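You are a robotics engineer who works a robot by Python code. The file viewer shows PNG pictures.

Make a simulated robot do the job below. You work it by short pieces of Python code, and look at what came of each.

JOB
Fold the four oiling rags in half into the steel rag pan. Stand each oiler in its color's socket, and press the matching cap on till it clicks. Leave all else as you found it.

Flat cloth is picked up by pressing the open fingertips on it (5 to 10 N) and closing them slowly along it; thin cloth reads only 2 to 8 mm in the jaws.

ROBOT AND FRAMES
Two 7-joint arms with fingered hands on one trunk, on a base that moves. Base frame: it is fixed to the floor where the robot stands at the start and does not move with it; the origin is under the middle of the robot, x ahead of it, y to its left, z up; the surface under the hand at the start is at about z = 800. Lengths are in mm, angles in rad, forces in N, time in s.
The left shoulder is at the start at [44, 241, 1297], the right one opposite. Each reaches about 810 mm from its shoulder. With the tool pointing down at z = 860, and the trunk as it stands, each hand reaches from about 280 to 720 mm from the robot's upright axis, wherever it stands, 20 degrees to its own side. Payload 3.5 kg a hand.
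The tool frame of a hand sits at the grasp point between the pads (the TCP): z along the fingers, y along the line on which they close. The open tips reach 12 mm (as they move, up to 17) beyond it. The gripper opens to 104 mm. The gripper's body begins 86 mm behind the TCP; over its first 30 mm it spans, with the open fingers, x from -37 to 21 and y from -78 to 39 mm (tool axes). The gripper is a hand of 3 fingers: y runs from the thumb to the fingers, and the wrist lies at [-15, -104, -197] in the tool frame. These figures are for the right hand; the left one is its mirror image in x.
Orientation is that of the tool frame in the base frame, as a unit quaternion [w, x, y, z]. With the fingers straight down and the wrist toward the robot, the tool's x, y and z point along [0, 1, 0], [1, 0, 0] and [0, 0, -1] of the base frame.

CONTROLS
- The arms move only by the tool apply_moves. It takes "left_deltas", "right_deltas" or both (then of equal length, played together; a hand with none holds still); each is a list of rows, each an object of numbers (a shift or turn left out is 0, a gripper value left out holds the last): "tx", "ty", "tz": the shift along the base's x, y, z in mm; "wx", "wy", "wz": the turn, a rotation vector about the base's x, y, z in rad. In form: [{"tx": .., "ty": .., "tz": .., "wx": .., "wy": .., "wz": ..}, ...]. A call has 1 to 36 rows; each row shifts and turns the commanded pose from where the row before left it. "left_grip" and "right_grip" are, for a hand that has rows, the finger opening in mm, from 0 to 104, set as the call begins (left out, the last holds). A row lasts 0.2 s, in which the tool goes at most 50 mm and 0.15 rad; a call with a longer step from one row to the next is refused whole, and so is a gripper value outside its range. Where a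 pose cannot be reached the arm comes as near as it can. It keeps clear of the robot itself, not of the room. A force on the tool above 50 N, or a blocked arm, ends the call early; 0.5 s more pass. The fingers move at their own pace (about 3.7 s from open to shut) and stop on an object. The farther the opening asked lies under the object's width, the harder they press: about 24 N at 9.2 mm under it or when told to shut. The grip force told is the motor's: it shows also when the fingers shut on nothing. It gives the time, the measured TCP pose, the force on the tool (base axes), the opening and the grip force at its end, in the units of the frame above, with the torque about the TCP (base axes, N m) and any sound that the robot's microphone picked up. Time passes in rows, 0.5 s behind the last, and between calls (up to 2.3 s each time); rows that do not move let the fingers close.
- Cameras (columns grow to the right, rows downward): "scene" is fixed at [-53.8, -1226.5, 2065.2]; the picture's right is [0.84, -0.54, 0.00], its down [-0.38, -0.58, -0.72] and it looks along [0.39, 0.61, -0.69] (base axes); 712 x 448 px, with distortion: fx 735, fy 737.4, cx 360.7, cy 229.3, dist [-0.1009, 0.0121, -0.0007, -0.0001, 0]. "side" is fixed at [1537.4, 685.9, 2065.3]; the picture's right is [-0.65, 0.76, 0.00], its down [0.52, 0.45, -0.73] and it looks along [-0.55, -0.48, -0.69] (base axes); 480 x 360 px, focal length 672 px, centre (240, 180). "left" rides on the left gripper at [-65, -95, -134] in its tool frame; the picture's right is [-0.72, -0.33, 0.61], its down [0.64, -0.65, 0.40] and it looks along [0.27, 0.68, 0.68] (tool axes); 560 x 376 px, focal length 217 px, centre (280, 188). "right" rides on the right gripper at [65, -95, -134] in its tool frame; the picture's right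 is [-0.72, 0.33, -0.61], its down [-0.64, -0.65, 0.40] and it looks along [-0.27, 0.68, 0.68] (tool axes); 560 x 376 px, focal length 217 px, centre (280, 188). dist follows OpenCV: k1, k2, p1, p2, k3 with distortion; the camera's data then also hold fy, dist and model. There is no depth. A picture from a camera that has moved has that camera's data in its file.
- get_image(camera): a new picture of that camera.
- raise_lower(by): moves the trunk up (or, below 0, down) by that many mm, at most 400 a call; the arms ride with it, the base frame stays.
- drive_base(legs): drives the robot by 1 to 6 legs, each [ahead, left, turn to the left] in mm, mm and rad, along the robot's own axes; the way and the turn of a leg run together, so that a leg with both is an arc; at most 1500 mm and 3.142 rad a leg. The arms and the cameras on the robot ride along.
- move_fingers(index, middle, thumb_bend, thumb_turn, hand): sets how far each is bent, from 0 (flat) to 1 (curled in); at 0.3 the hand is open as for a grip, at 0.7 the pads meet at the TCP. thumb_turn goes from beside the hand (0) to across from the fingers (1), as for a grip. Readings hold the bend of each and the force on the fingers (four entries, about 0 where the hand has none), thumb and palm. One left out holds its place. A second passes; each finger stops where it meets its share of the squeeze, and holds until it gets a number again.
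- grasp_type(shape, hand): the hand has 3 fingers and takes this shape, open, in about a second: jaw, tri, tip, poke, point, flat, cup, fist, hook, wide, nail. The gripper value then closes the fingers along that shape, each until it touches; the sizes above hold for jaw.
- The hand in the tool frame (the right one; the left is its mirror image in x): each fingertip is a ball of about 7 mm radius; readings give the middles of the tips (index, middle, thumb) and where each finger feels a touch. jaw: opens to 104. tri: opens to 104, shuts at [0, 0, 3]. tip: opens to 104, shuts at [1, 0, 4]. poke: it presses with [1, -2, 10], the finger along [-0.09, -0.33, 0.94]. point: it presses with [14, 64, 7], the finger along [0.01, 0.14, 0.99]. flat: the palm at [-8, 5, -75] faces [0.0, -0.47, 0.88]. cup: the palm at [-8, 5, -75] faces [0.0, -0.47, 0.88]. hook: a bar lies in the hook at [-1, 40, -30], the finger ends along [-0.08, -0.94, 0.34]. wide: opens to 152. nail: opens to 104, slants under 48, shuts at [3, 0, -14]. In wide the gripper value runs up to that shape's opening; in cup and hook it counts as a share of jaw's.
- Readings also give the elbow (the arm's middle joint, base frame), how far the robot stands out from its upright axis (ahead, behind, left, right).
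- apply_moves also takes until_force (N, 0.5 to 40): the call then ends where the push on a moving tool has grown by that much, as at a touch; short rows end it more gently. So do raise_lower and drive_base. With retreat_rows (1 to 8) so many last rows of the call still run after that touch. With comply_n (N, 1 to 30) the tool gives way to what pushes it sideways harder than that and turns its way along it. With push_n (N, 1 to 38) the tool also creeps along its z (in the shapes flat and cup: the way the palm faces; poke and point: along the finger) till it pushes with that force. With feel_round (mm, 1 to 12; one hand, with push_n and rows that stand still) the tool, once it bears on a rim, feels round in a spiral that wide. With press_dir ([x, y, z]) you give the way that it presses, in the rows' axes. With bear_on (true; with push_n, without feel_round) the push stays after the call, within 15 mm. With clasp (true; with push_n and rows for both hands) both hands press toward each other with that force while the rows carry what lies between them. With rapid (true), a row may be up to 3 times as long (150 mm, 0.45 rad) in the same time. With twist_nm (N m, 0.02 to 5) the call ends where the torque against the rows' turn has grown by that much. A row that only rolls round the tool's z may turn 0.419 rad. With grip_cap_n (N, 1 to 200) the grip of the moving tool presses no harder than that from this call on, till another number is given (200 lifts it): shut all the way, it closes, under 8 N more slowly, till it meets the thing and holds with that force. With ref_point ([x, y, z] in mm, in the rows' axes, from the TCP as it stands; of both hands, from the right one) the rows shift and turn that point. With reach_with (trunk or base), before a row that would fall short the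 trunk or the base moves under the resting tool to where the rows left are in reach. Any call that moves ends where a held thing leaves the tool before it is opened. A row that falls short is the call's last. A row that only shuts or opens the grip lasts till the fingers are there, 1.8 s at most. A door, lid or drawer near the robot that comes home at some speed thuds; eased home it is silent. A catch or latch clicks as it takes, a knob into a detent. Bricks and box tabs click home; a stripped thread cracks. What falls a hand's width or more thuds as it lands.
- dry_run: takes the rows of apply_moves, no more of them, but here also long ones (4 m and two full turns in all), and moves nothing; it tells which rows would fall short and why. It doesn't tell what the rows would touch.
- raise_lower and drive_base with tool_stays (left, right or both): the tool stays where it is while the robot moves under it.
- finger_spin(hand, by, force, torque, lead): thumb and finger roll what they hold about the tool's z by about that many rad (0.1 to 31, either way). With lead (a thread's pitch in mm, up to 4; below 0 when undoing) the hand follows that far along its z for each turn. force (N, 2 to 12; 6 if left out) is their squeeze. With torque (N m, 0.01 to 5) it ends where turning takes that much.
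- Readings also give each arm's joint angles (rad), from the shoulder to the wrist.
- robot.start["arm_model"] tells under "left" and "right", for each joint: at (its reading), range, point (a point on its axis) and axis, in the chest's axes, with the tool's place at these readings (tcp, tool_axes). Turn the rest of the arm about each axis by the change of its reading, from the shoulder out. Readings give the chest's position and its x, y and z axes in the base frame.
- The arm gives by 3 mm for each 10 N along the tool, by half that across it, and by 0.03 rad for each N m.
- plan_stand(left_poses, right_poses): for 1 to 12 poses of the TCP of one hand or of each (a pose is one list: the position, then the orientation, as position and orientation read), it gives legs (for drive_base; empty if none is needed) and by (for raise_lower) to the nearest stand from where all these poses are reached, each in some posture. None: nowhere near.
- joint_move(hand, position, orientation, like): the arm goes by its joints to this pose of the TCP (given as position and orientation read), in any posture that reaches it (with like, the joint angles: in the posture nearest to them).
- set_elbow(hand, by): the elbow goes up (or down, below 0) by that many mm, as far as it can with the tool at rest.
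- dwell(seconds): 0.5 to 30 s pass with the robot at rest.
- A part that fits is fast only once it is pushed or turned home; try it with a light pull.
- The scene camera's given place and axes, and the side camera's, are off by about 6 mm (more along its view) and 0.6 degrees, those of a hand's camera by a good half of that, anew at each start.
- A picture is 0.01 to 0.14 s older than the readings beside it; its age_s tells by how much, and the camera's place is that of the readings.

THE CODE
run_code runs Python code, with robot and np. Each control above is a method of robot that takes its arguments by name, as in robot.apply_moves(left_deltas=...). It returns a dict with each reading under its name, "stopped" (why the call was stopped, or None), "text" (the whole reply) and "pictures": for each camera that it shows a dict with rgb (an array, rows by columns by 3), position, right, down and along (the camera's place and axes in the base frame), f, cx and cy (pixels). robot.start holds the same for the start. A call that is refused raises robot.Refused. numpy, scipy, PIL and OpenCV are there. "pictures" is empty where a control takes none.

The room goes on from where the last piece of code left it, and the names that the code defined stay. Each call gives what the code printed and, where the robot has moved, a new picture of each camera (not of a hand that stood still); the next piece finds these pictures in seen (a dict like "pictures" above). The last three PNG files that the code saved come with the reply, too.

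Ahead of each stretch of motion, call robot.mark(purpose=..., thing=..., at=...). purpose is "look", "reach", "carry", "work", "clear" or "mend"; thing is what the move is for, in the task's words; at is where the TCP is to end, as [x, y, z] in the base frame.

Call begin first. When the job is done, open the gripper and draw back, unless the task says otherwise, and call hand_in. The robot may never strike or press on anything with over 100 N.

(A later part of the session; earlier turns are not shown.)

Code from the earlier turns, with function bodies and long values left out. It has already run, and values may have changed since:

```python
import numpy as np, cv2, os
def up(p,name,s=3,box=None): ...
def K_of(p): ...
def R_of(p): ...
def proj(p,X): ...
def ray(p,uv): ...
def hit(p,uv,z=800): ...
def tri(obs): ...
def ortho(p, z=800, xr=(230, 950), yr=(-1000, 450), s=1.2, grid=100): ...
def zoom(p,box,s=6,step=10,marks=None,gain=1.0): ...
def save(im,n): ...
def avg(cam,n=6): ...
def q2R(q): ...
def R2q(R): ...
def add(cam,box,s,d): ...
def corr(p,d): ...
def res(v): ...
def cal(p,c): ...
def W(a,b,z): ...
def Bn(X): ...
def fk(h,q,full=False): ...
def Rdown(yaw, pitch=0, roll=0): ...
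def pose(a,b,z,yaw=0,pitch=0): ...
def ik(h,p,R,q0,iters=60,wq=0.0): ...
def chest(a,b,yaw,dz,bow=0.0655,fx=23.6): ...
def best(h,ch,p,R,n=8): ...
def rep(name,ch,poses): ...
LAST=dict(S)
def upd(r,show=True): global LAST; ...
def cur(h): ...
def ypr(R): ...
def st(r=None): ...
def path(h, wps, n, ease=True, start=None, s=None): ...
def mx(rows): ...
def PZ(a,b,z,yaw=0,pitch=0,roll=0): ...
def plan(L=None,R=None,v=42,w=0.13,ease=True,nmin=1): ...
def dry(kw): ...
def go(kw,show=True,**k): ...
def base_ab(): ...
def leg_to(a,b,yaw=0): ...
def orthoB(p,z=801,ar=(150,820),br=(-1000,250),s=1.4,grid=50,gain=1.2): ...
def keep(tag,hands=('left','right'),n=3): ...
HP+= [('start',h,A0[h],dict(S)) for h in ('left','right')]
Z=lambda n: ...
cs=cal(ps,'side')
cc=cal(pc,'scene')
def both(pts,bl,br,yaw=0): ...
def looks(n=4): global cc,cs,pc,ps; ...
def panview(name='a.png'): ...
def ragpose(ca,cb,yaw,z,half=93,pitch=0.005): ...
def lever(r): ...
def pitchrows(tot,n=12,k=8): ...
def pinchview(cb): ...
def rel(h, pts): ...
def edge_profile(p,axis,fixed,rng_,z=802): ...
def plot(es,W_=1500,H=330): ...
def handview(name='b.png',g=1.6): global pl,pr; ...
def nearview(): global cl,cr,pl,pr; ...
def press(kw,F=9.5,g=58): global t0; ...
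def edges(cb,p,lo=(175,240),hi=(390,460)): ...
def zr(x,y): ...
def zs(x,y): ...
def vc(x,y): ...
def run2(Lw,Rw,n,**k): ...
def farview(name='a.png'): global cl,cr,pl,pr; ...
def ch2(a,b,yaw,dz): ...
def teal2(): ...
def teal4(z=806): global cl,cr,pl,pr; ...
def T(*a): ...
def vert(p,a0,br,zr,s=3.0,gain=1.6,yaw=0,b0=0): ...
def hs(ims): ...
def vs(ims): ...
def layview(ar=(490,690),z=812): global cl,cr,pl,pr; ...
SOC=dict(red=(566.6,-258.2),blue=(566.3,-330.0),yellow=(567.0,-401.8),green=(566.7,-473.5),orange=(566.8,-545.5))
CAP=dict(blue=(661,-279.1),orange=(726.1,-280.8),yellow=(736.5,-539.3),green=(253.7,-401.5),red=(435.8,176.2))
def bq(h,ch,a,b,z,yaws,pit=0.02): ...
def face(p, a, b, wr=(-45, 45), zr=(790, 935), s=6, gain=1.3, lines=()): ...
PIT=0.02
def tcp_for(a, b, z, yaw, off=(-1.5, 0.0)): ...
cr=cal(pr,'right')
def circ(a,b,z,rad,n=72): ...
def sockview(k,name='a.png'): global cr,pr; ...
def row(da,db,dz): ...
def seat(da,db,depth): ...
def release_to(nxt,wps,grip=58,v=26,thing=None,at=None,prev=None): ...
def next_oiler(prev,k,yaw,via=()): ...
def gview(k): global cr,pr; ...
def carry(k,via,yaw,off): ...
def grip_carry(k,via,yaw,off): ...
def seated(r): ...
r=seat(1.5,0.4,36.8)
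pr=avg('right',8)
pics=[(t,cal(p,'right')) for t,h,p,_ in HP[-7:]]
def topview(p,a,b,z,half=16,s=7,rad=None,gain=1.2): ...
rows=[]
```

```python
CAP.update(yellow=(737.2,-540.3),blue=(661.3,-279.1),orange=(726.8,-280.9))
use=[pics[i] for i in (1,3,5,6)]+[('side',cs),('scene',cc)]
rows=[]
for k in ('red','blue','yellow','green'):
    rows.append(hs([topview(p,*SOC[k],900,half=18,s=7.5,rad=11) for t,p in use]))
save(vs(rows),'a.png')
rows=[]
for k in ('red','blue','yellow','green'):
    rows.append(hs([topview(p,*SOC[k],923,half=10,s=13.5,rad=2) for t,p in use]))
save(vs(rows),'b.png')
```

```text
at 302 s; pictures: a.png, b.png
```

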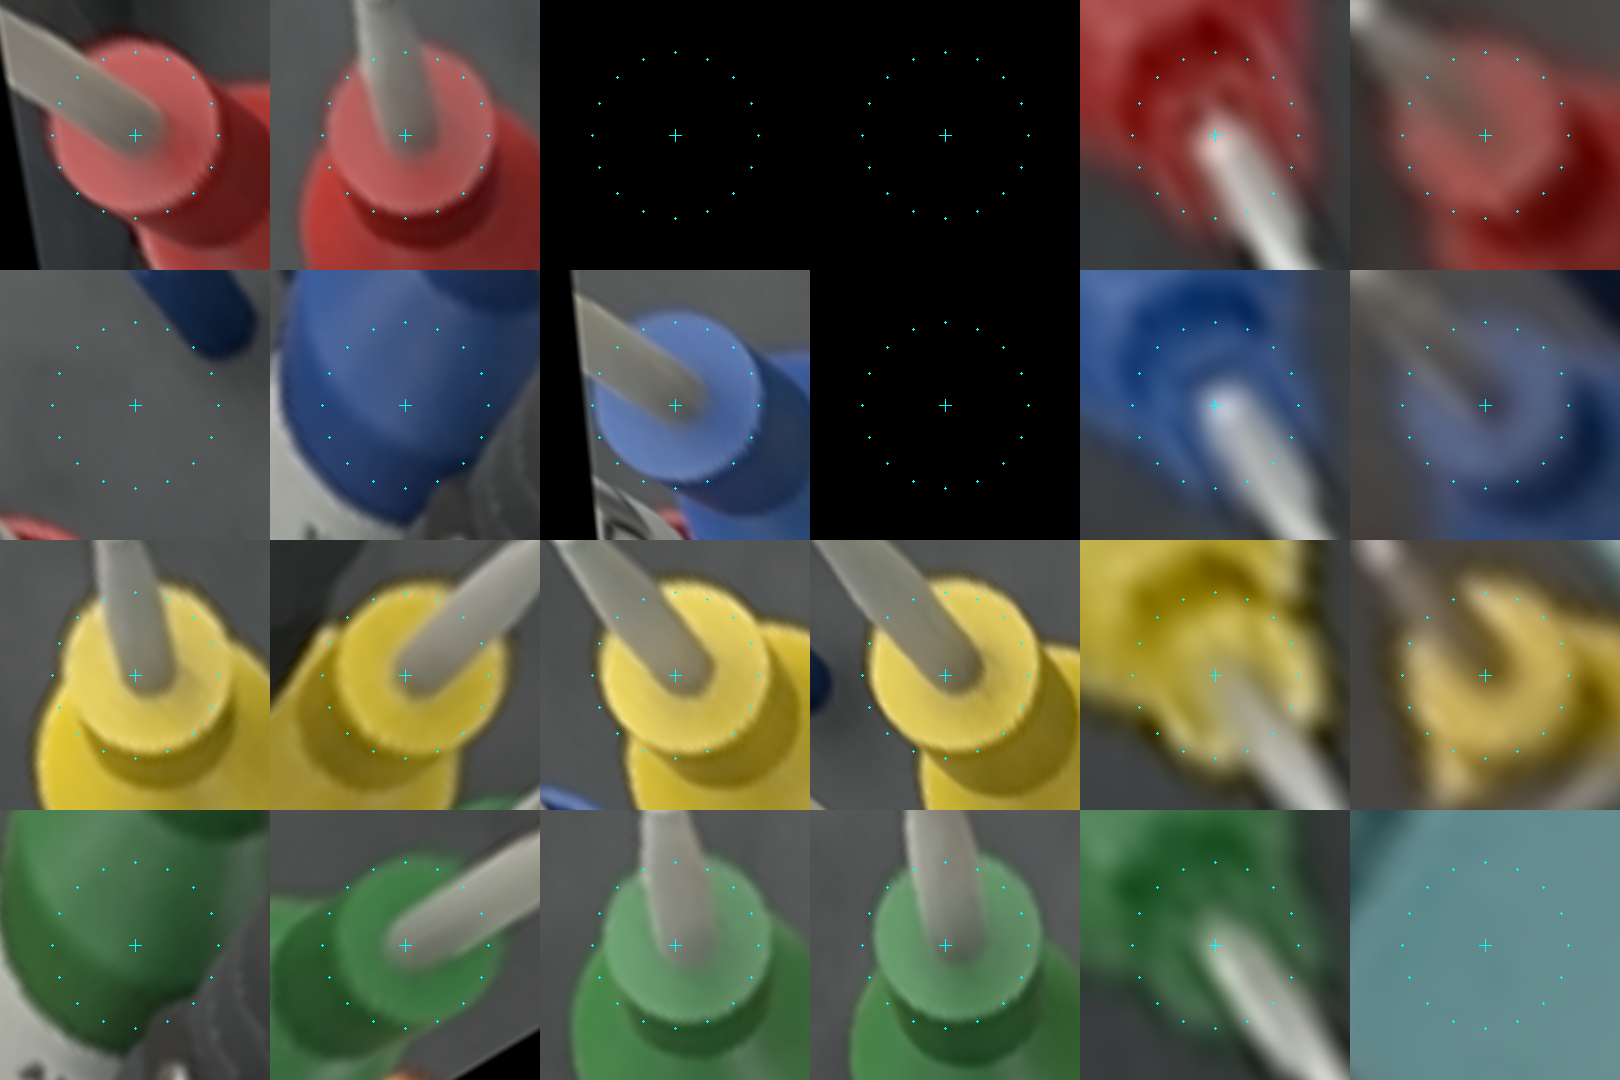

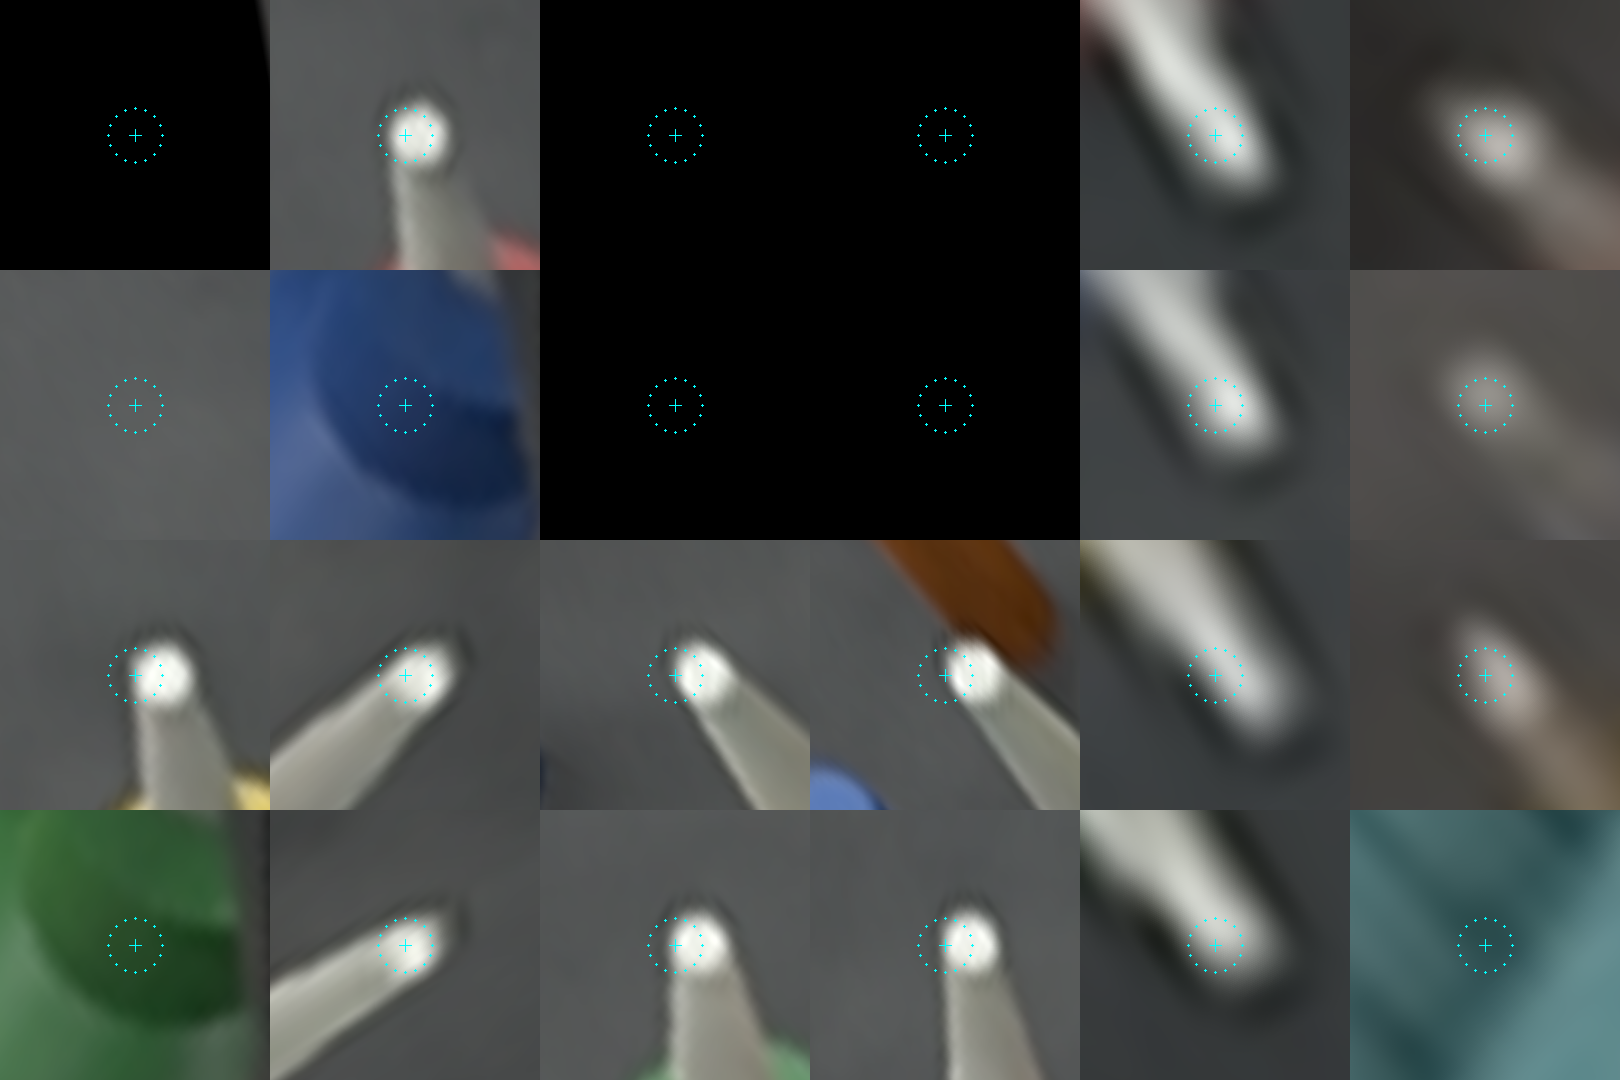

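```python
NOZ=dict(red=(566.6,-259.1),blue=(566.6,-330.8),yellow=(567.0,-403.6),green=(566.9,-475.2),orange=(567.5,-546.0))
p0=Bn(cur('right')[0]); y0=ypr(cur('right')[1])[0]
robot.mark(purpose='clear',thing='orange oiler',at=list(W(p0[0],p0[1],940)))
rows=Z(2)+path('right',[PZ(p0[0],p0[1],915,y0,PIT),PZ(p0[0]+6,p0[1],942,y0,PIT)],5)
r=go(dict(right_deltas=rows),right_grip=56)
pr=avg('right',6); HP.append(('over orange oiler','right',pr,dict(LAST)))
tgt=tcp_for(*CAP['yellow'],821.5,0.1,(-2.3,0)); t=Bn(tgt[0])
robot.mark(purpose='reach',thing='yellow cap',at=list(tgt[0]))
kw=plan(R=[PZ(640,-540,942,0.13,PIT),PZ(722,t[1],880,0.1,PIT),PZ(t[0],t[1],845,0.1,PIT),tgt],v=26); d=dry(kw)
if 'every row' in d['text']: r=go(kw,right_grip=34); print(t.round(1),r['right_fingertips'])
def capview(k,h='right',z=827,name='a.png'):
    global pr,cr
    looks(4); pr=avg(h,6);cr=cal(pr,h)
    save(hs([face(p,*CAP[k],wr=(-35,35),zr=(785,860),s=6.5,lines=(-8.6,8.6)) for p in (cr,cs,cc)]+[topview(cr,*CAP[k],z,half=25,s=8,rad=8.7)]),name)
capview('yellow')
save(hs([topview(cal(HP[-1][2],'right'),*NOZ['orange'],z,half=18,s=10,rad=rad) for z,rad in ((900.7,11),(923,2))]+[topview(p,*NOZ['orange'],923,half=18,s=10,rad=2) for p in (cs,cc)]),'b.png')
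```

```text
t=304.7 stopped=None base [ -20.1 -276.9] 0.401 chest z 1239.6
  left [575.3 122.  900. ] ypr [ 0.407  0.151 -0.001] F [ 0.3 -0.5 -0.5] open 29.0 gf 0.1 ff [0.0, 0.0, 0.1, 0.1, 0.1, 0.0] elb [ 167.   77. 1074.]
  right [ 574.  -543.5  941.9] ypr [0.148 0.019 0.001] F [-0.   0.7  0.5] open 54.8 gf 0.1 ff [0.0, 0.0, 0.0, 0.0, 0.1, 0.0] elb [ 240. -734. 1132.]
DRY n=12: every row is in reach
right fingertips at the last pose, as now bent (base frame): [[868.0, -346.0, 818.0], [873.0, -363.0, 818.0], [803.0, -375.0, 818.0]]
t=307.6 stopped=None base [ -20.1 -276.9] 0.401 chest z 1239.6
  left [575.2 122.  900.1] ypr [ 0.407  0.151 -0.001] F [ 0.6 -0.6 -0.6] open 29.0 gf 0.0 ff [0.0, 0.1, 0.1, 0.0, 0.0, 0.1] elb [ 167.   77. 1074.]
  right [ 737.2 -537.5  821.1] ypr [ 0.105  0.018 -0.002] F [-0.1  1.   0.7] open 33.6 gf 0.0 ff [0.0, 0.0, 0.0, 0.1, 0.0, 0.0] elb [ 358. -581. 1073.]
[ 737.  -538.   821.5] [[7.2, 24.3, 4.0], [-11.6, 23.1, 3.8], [0.5, -24.9, 2.6]]
at 308 s; pictures: scene, right, side, a.png, b.png
```

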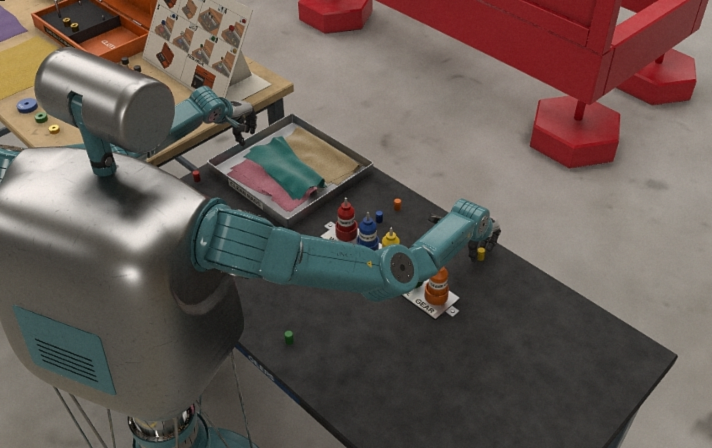

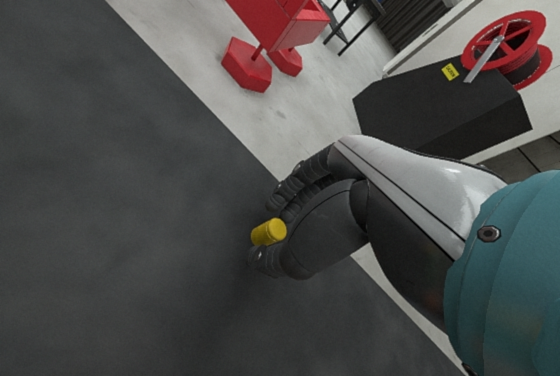

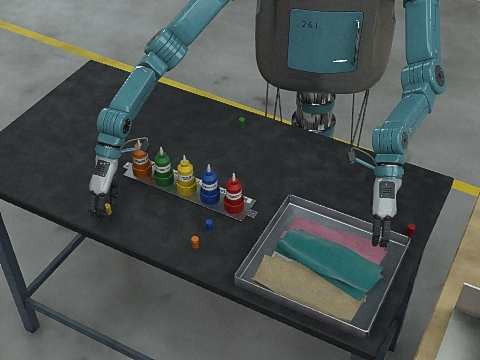

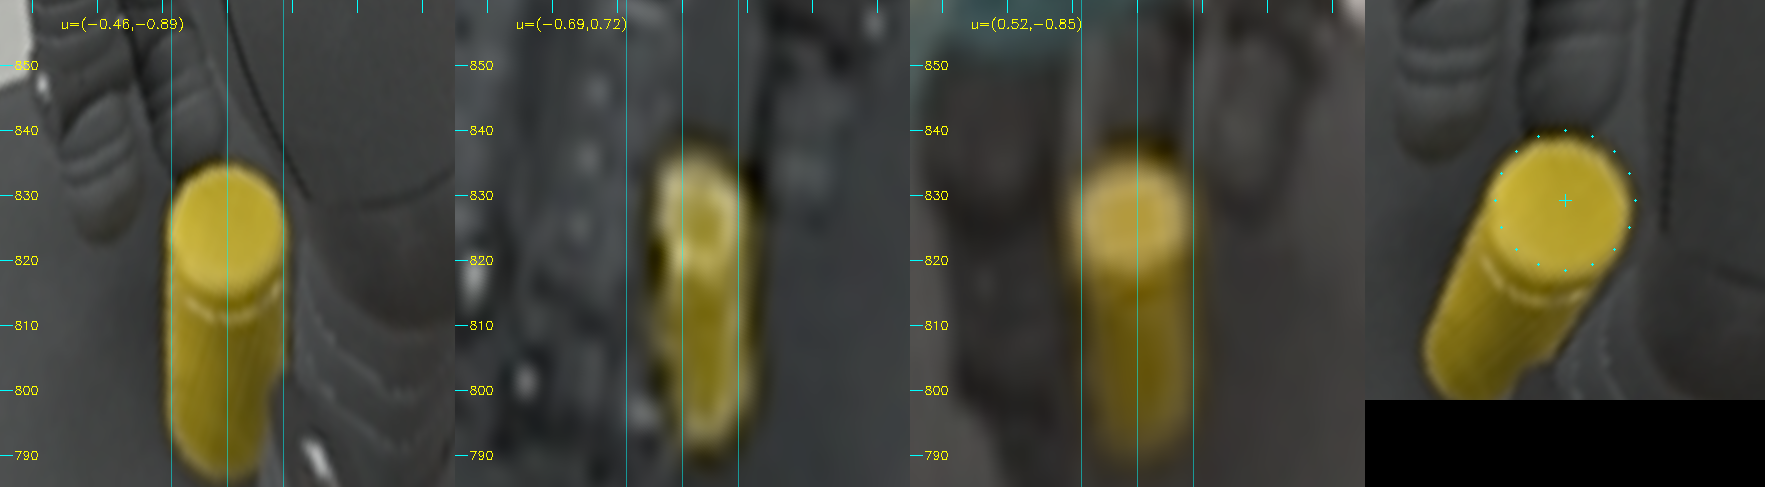

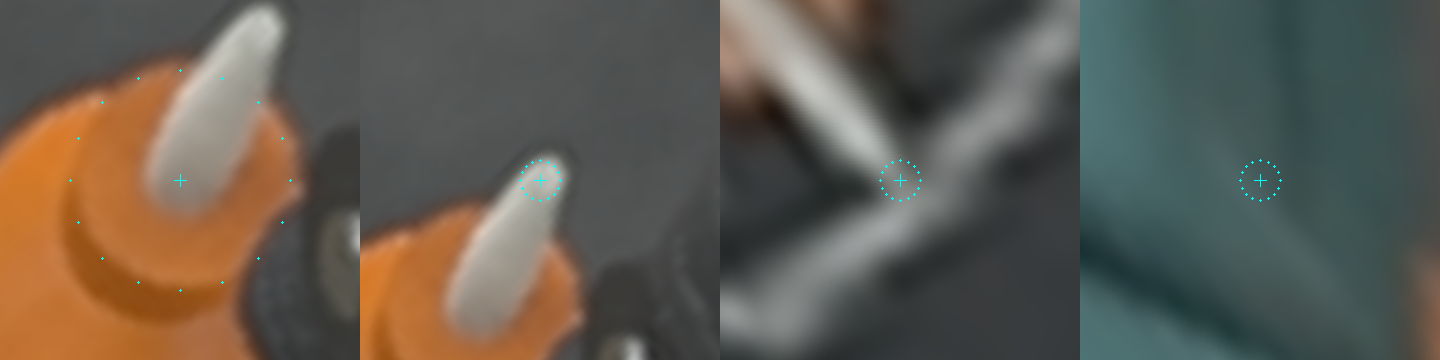

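```python
NOZ['orange']=(568.0,-546.6)
r=go(dict(right_deltas=Z(5)),right_grip=0,grip_cap_n=200); print(r['right_fingertips'])
capview('yellow')
```

```text
t=309.9 stopped=None base [ -20.1 -276.9] 0.401 chest z 1239.6
  left [575.3 122.  900.1] ypr [ 0.407  0.151 -0.001] F [ 0.3 -0.5 -0.4] open 29.0 gf 0.1 ff [0.0, 0.0, 0.0, 0.0, 0.0, 0.0] elb [ 167.   77. 1074.]
  right [ 737.2 -537.5  821.2] ypr [ 0.105  0.018 -0.002] F [-0.2  0.9  0.7] open 9.2 gf 16.6 ff [9.6, 8.2, 0.1, 0.0, 15.3, 0.0] elb [ 358. -581. 1072.]
  ! right_touch: [[2.7, 7.2, 3.0], [-9.3, 8.7, 3.8], [-1.0, -5.8, 3.0]]
[[6.2, 9.8, 2.0], [-10.5, 12.1, 4.5], [-1.1, -11.1, 3.5]]
at 310 s; pictures: scene, right, side, a.png
```

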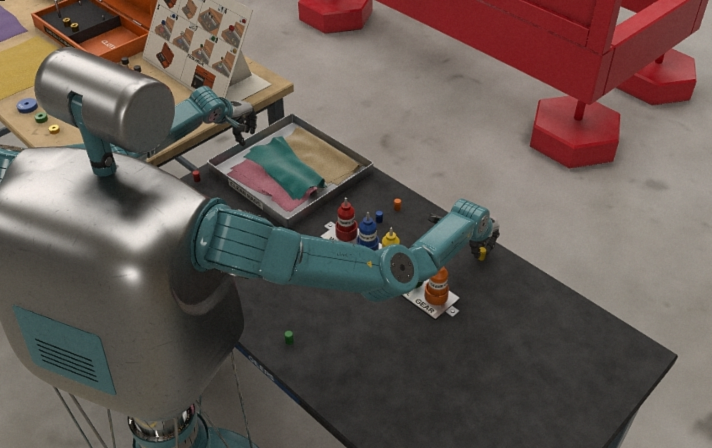

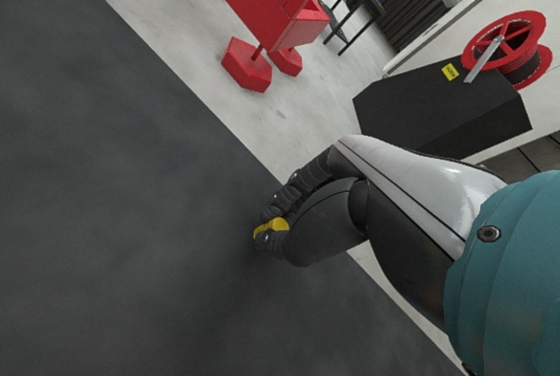

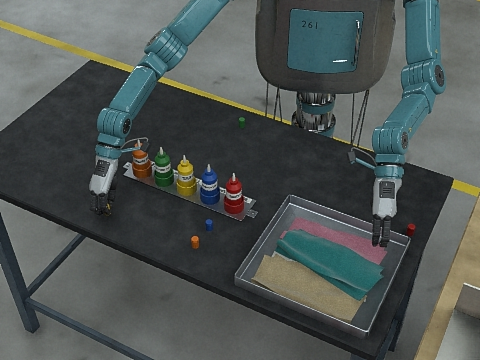

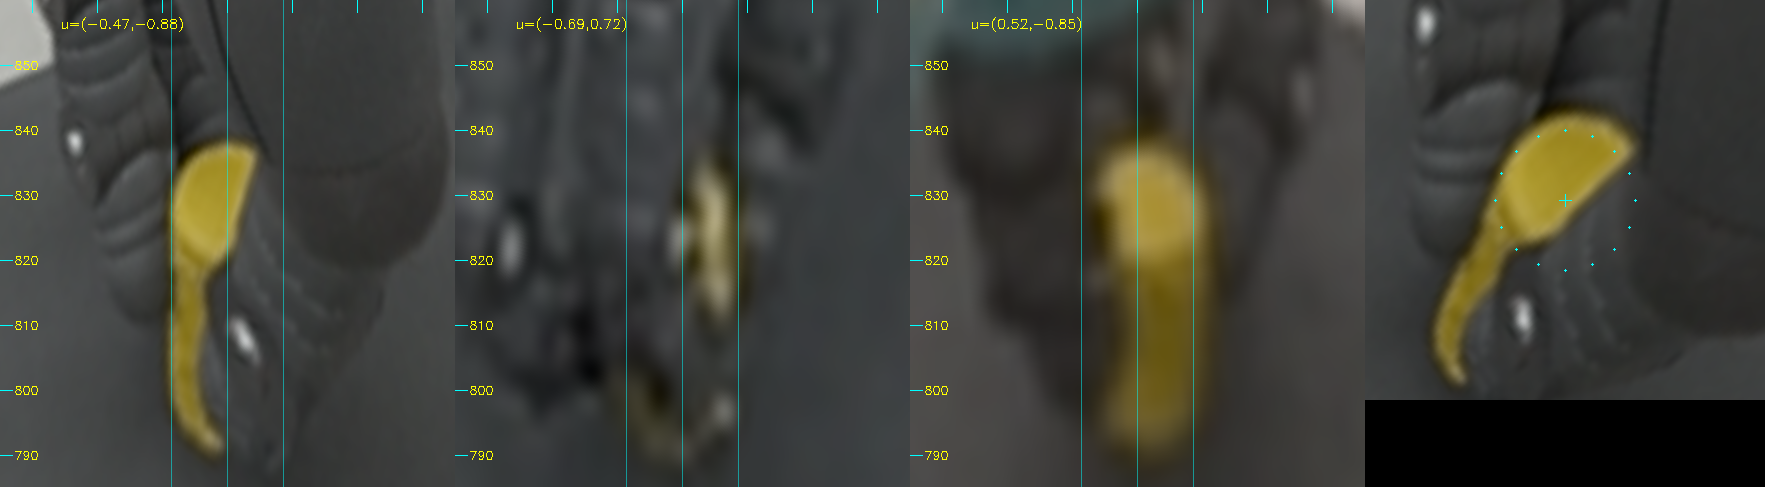

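```python
def capcarry(k,via,yaw,off,hover=948.0):
    tgt=tcp_for(*NOZ[k],hover,yaw,off)
    robot.mark(purpose='carry',thing=k+' cap',at=list(tgt[0]-[0,0,25]))
    p0=Bn(cur('right')[0]); y0=ypr(cur('right')[1])[0]; n=len(via)
    wp=[PZ(p0[0],p0[1],p0[2]+25,y0,PIT)]+[PZ(a,b,z,y0+(yaw-y0)*(i+1)/n,PIT) for i,(a,b,z) in enumerate(via)]+[tgt]
    kw=plan(R=wp,v=28); d=dry(kw)
    if 'every row' not in d['text']: return
    r=go(kw); print('target',Bn(tgt[0]).round(1),r['right_fingertips'])
    nozview(k)
def nozview(k,h='right',zr=(885,965),name='a.png'):
    global pr,cr
    looks(10); pr=avg(h,8);cr=cal(pr,h)
    uv=proj(cr,W(*NOZ[k],925))[0]
    r1=hs([face(p,*NOZ[k],wr=(-30,30),zr=zr,s=9,lines=(-8.6,8.6)) for p in (cr,cs,cc)])
    r2=hs([zoom(pr,(uv[0]-40,uv[1]-35,uv[0]+45,uv[1]+35),9,gain=1.4),topview(cr,*NOZ[k],900.7,half=30,s=10,rad=11)])
    save(vs([r1,r2]),name)
capcarry('yellow',[(700,-495,925),(620,-422,956)],0.2,(-3.9,1.7))
```

```text
DRY n=14: every row is in reach
right fingertips at the last pose, as now bent (base frame): [[645.0, -257.0, 945.0], [655.0, -272.0, 944.0], [628.0, -271.0, 945.0]]
t=313.1 stopped=None base [ -20.1 -276.9] 0.401 chest z 1239.4
  left [575.2 122.1 900.1] ypr [ 0.407  0.151 -0.001] F [ 0.5 -0.4 -0.4] open 29.0 gf 0.0 ff [0.0, 0.0, 0.0, 0.0, 0.0, 0.1] elb [ 167.   77. 1073.]
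  right [ 564.1 -400.3  948.4] ypr [0.193 0.022 0.003] F [0.4 0.6 0.6] open 9.5 gf 17.2 ff [7.2, 9.6, 0.0, 0.0, 14.8, 0.0] elb [ 301. -655. 1068.]
  ! right_touch: [[2.6, 7.8, 3.3], [-10.4, 8.9, 2.3], [-0.8, -5.7, 2.8]]
target [ 564.6 -400.1  948. ] [[7.2, 8.6, 2.7], [-10.5, 12.1, 4.5], [0.9, -10.3, 2.2]]
at 313 s; pictures: scene, right, side, a.png
```

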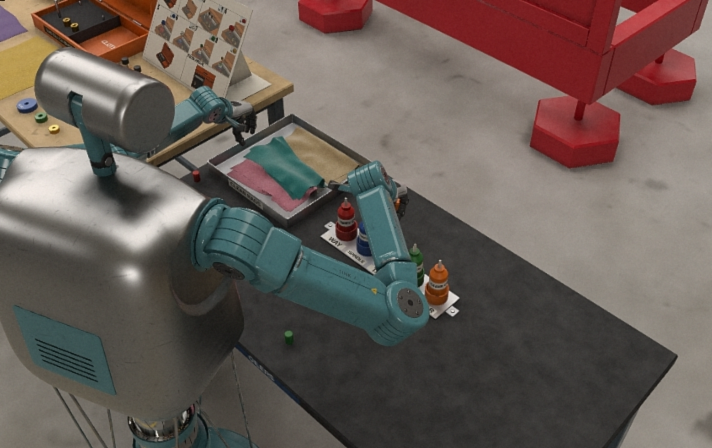

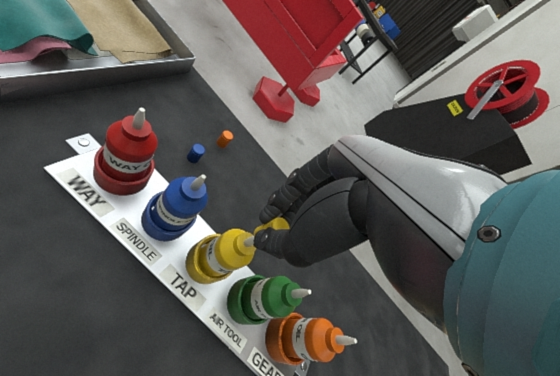

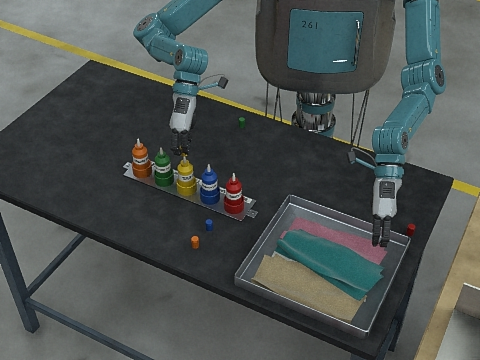

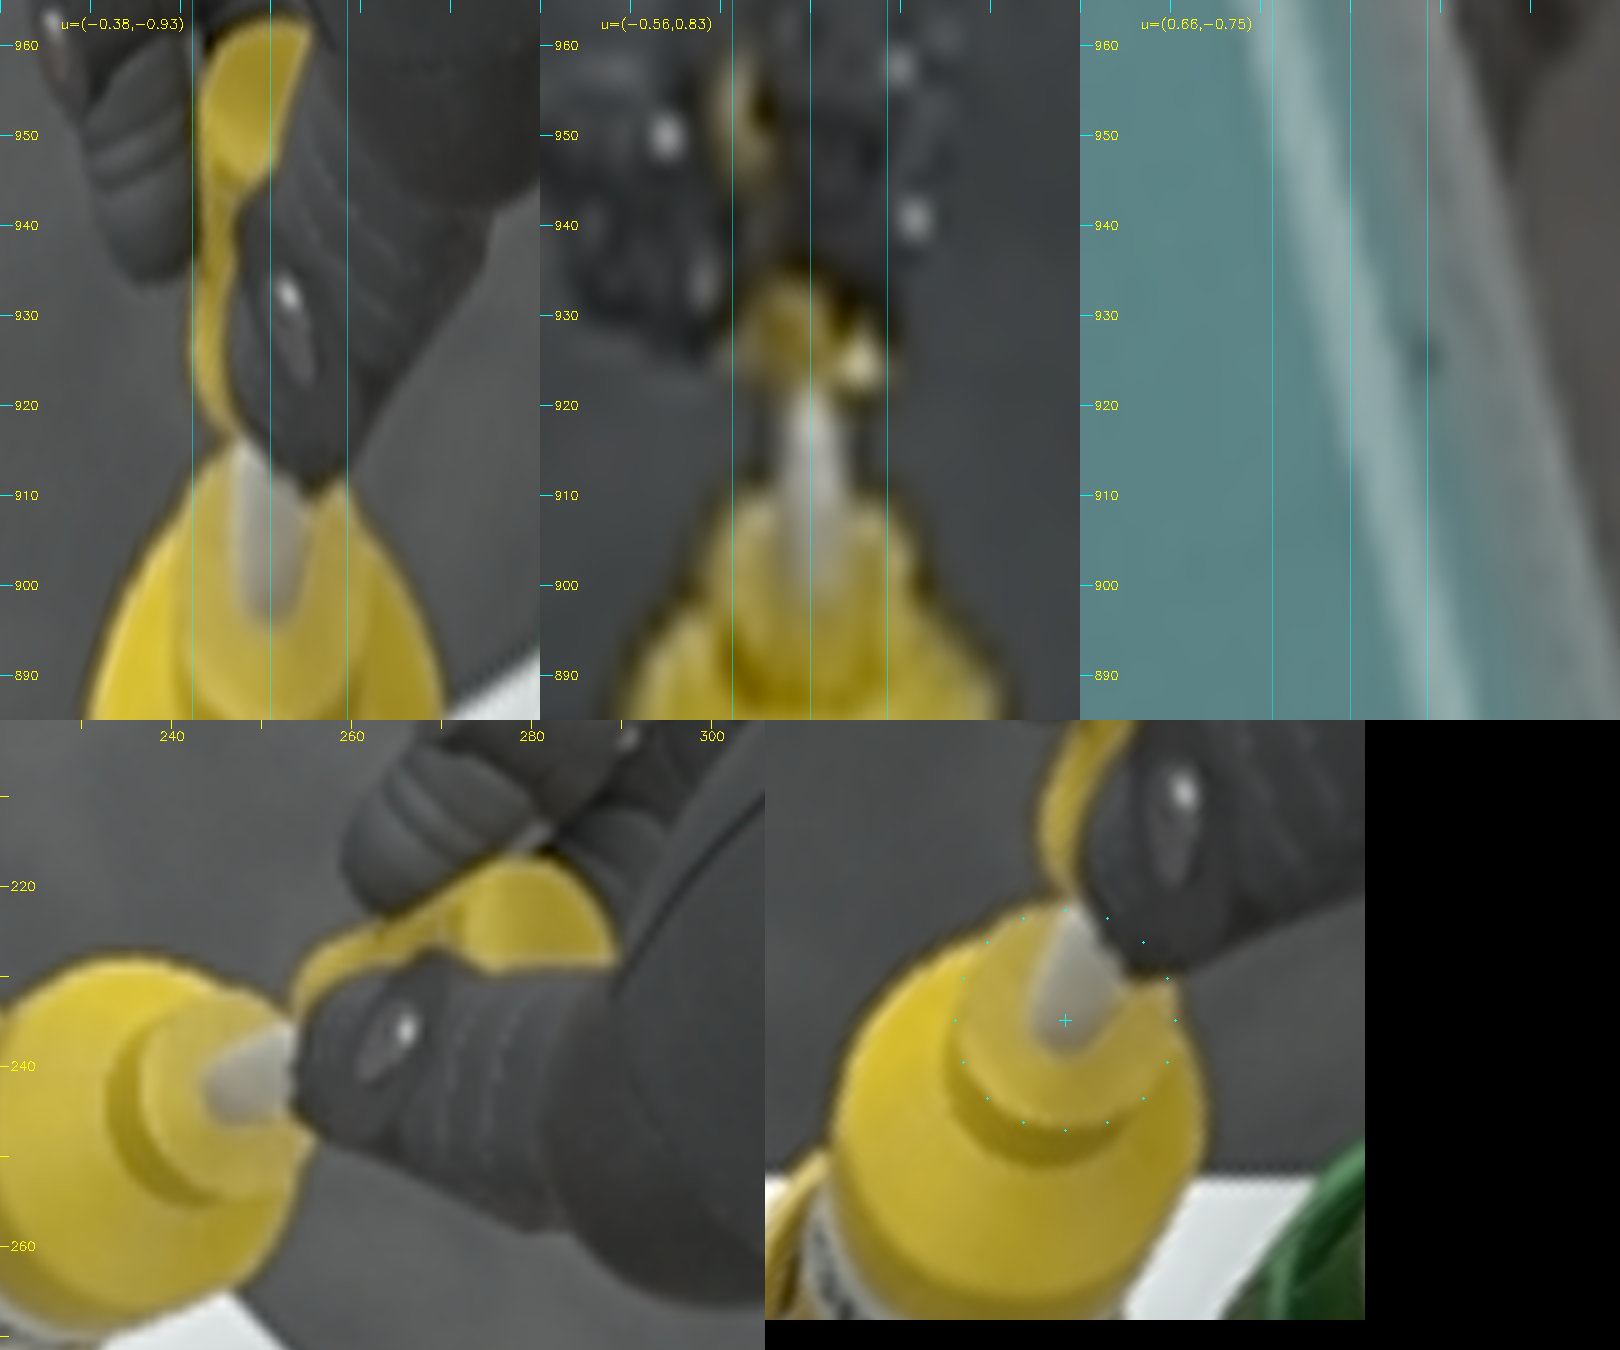

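```python
robot.mark(purpose='work',thing='yellow cap',at=list(W(564.3,-400.3,921)))
rows=[row(0.3,0,-2),row(0,0,-3)]+[row(0,0,-3.5)]*4+[row(0,0,-2)]*4
r=go(dict(right_deltas=rows),until_force=4)
print(r['text'][-900:])
nozview('yellow')
```

```text
t=315.9 stopped=stopped in row 10 (right hand): the force on the tool changed by as much as was asked; the commanded pose now lies on the row's line, as far along as the tool got base [ -20.1 -276.9] 0.401 chest z 1239.4
  left [575.2 122.1 900. ] ypr [ 0.407  0.151 -0.001] F [ 0.4 -1.  -0.7] open 29.0 gf 0.0 ff [0.1, 0.0, 0.0, 0.1, 0.0, 0.0] elb [ 167.   77. 1073.]
  right [ 564.5 -399.5  923.3] ypr [0.193 0.021 0.004] F [0.6 1.3 2.1] open 10.2 gf 20.9 ff [10.8, 14.2, 0.1, 0.0, 18.3, 0.0] elb [ 294. -653. 1060.]
  ! right_touch: [[1.2, 8.2, 2.4], [-8.6, 9.6, 2.7], [-2.3, -6.1, 1.9]]
4, -0.02]
right_opening: 10.2
right_finger_force: 20.9
right_shape: jaw
right_bend: [0.7, 0.66, 0.67, 1.0]
right_finger forces: [10.8, 14.2, 0.1, 0.0, 18.3, 0.0]
right_fingertips: [[6.0, 7.8, 2.6], [-10.9, 12.6, 3.4], [0.4, -11.1, 1.9]]
right_touch: [[1.2, 8.2, 2.4], [-8.6, 9.6, 2.7], [-2.3, -6.1, 1.9]]
right_joint angles: [0.403, 0.904, -0.367, 2.025, 0.52, -1.365, 0.796]
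right_elbow: [430.0, -573.0, 1060.0]
right joints allow a turn about the tool's z of: [0.873, -3.491]
trunk travel left (down, up): [-334.0, 421.0]
robot x, y, heading: [40.9, -274.6, 0.621]
stands out: [760.0, 240.0, 320.0, 550.0]
chest position: [70.4, -251.4, 1239.4]
chest axes: [[0.806, 0.583, -0.102], [-0.5861, 0.8103, -0.0001], [0.0826, 0.0599, 0.9948]]
stopped in row 10 (right hand): the force on the tool changed by as much as was asked; the commanded pose now lies on the row's line, as far along as the tool got
at 316 s; pictures: scene, right, side, a.png
```

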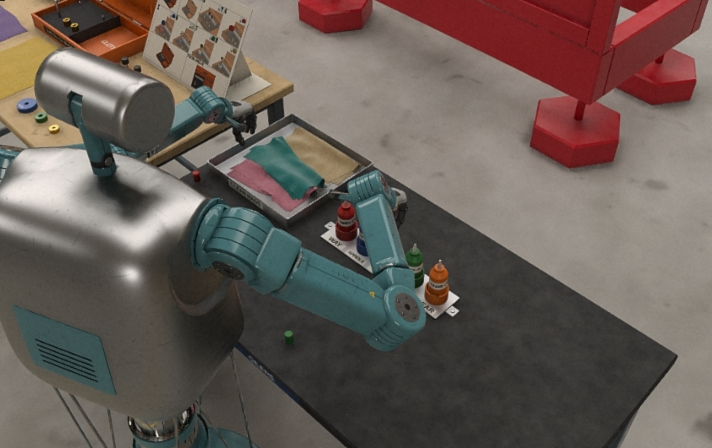

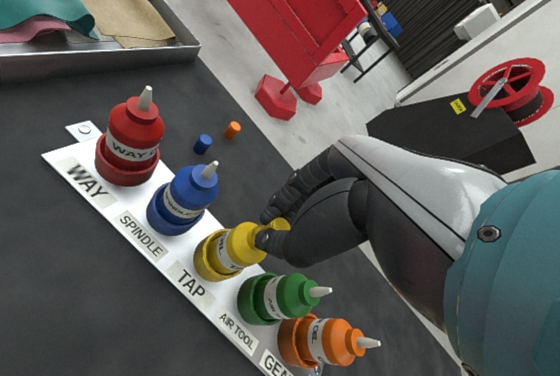

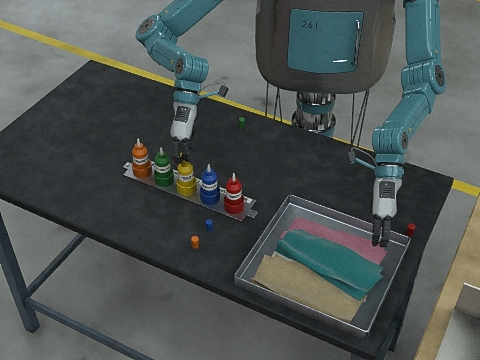

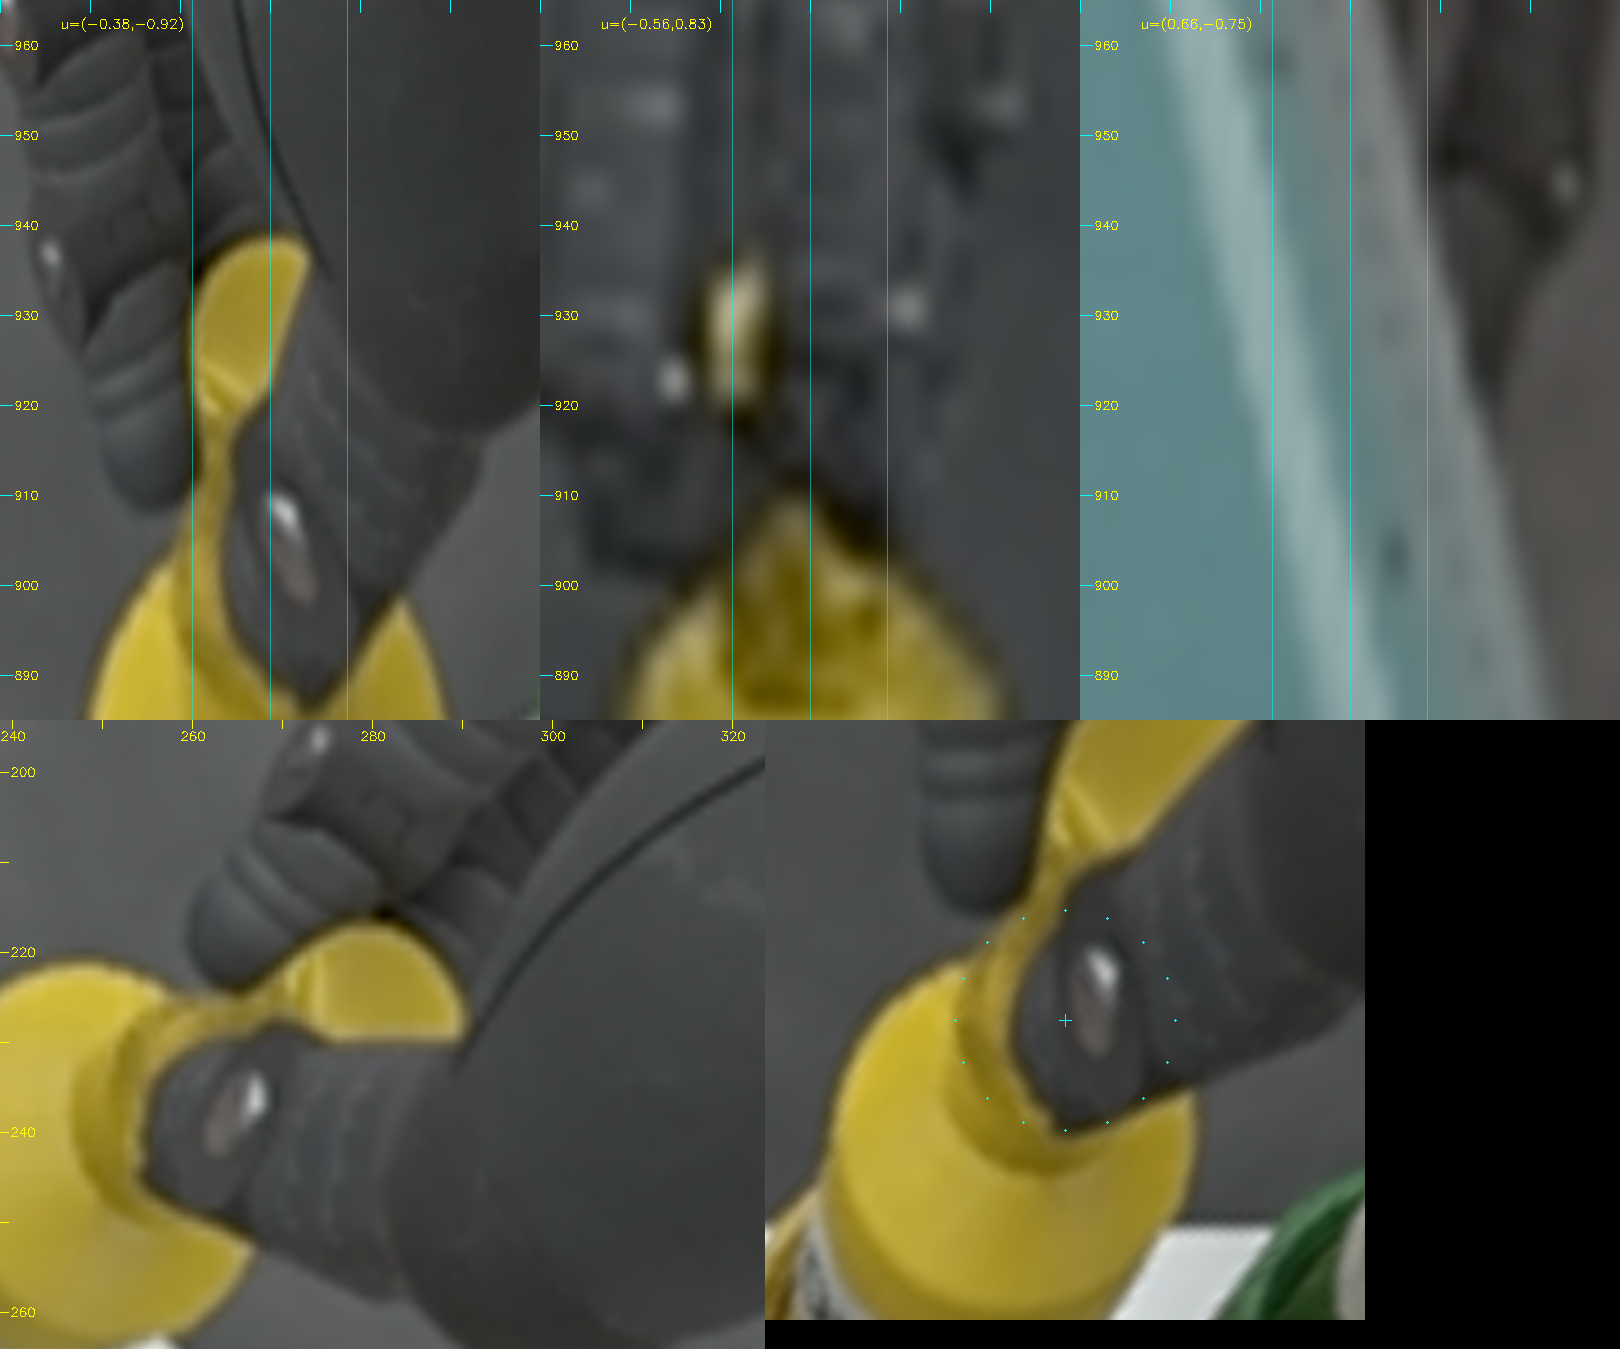

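```python
def sounds(r): 
    print({k:v for k,v in r.items() if any(w in k.lower() for w in ('sound','heard','mic'))}, '|', r['text'].split('\n')[-1][:300], r.get('right_fingertips'), r.get('right_mean force'))
r=go(dict(right_deltas=Z(5)),push_n=20); sounds(r)
nozview('yellow')
```

```text
t=317.3 stopped=None base [ -20.1 -276.9] 0.401 chest z 1239.5
  left [574.  122.3 900.5] ypr [ 0.407  0.154 -0.002] F [ 0.5 -0.2 -0.3] open 29.0 gf 0.0 ff [0.0, 0.0, 0.1, 0.1, 0.0, 0.0] elb [ 167.   77. 1073.]
  right [ 565.9 -398.5  919.9] ypr [0.193 0.033 0.005] F [-2.6  2.7 17.7] open 9.6 gf 23.8 ff [11.5, 15.7, 0.2, 0.0, 23.7, 0.0] elb [ 293. -653. 1058.]
  ! right_touch: [[1.2, 3.9, 2.4], [-8.5, 9.0, 2.6], [-1.2, -6.0, 3.0]]
{} | chest axes: [[0.8062, 0.583, -0.1009], [-0.5861, 0.8102, -0.001], [0.0811, 0.0599, 0.9949]] [[5.7, 6.1, 2.1], [-10.9, 12.6, 3.4], [0.4, -11.1, 1.9]] [-2.34, 1.75, 14.17]
at 317 s; pictures: scene, right, side, a.png
```

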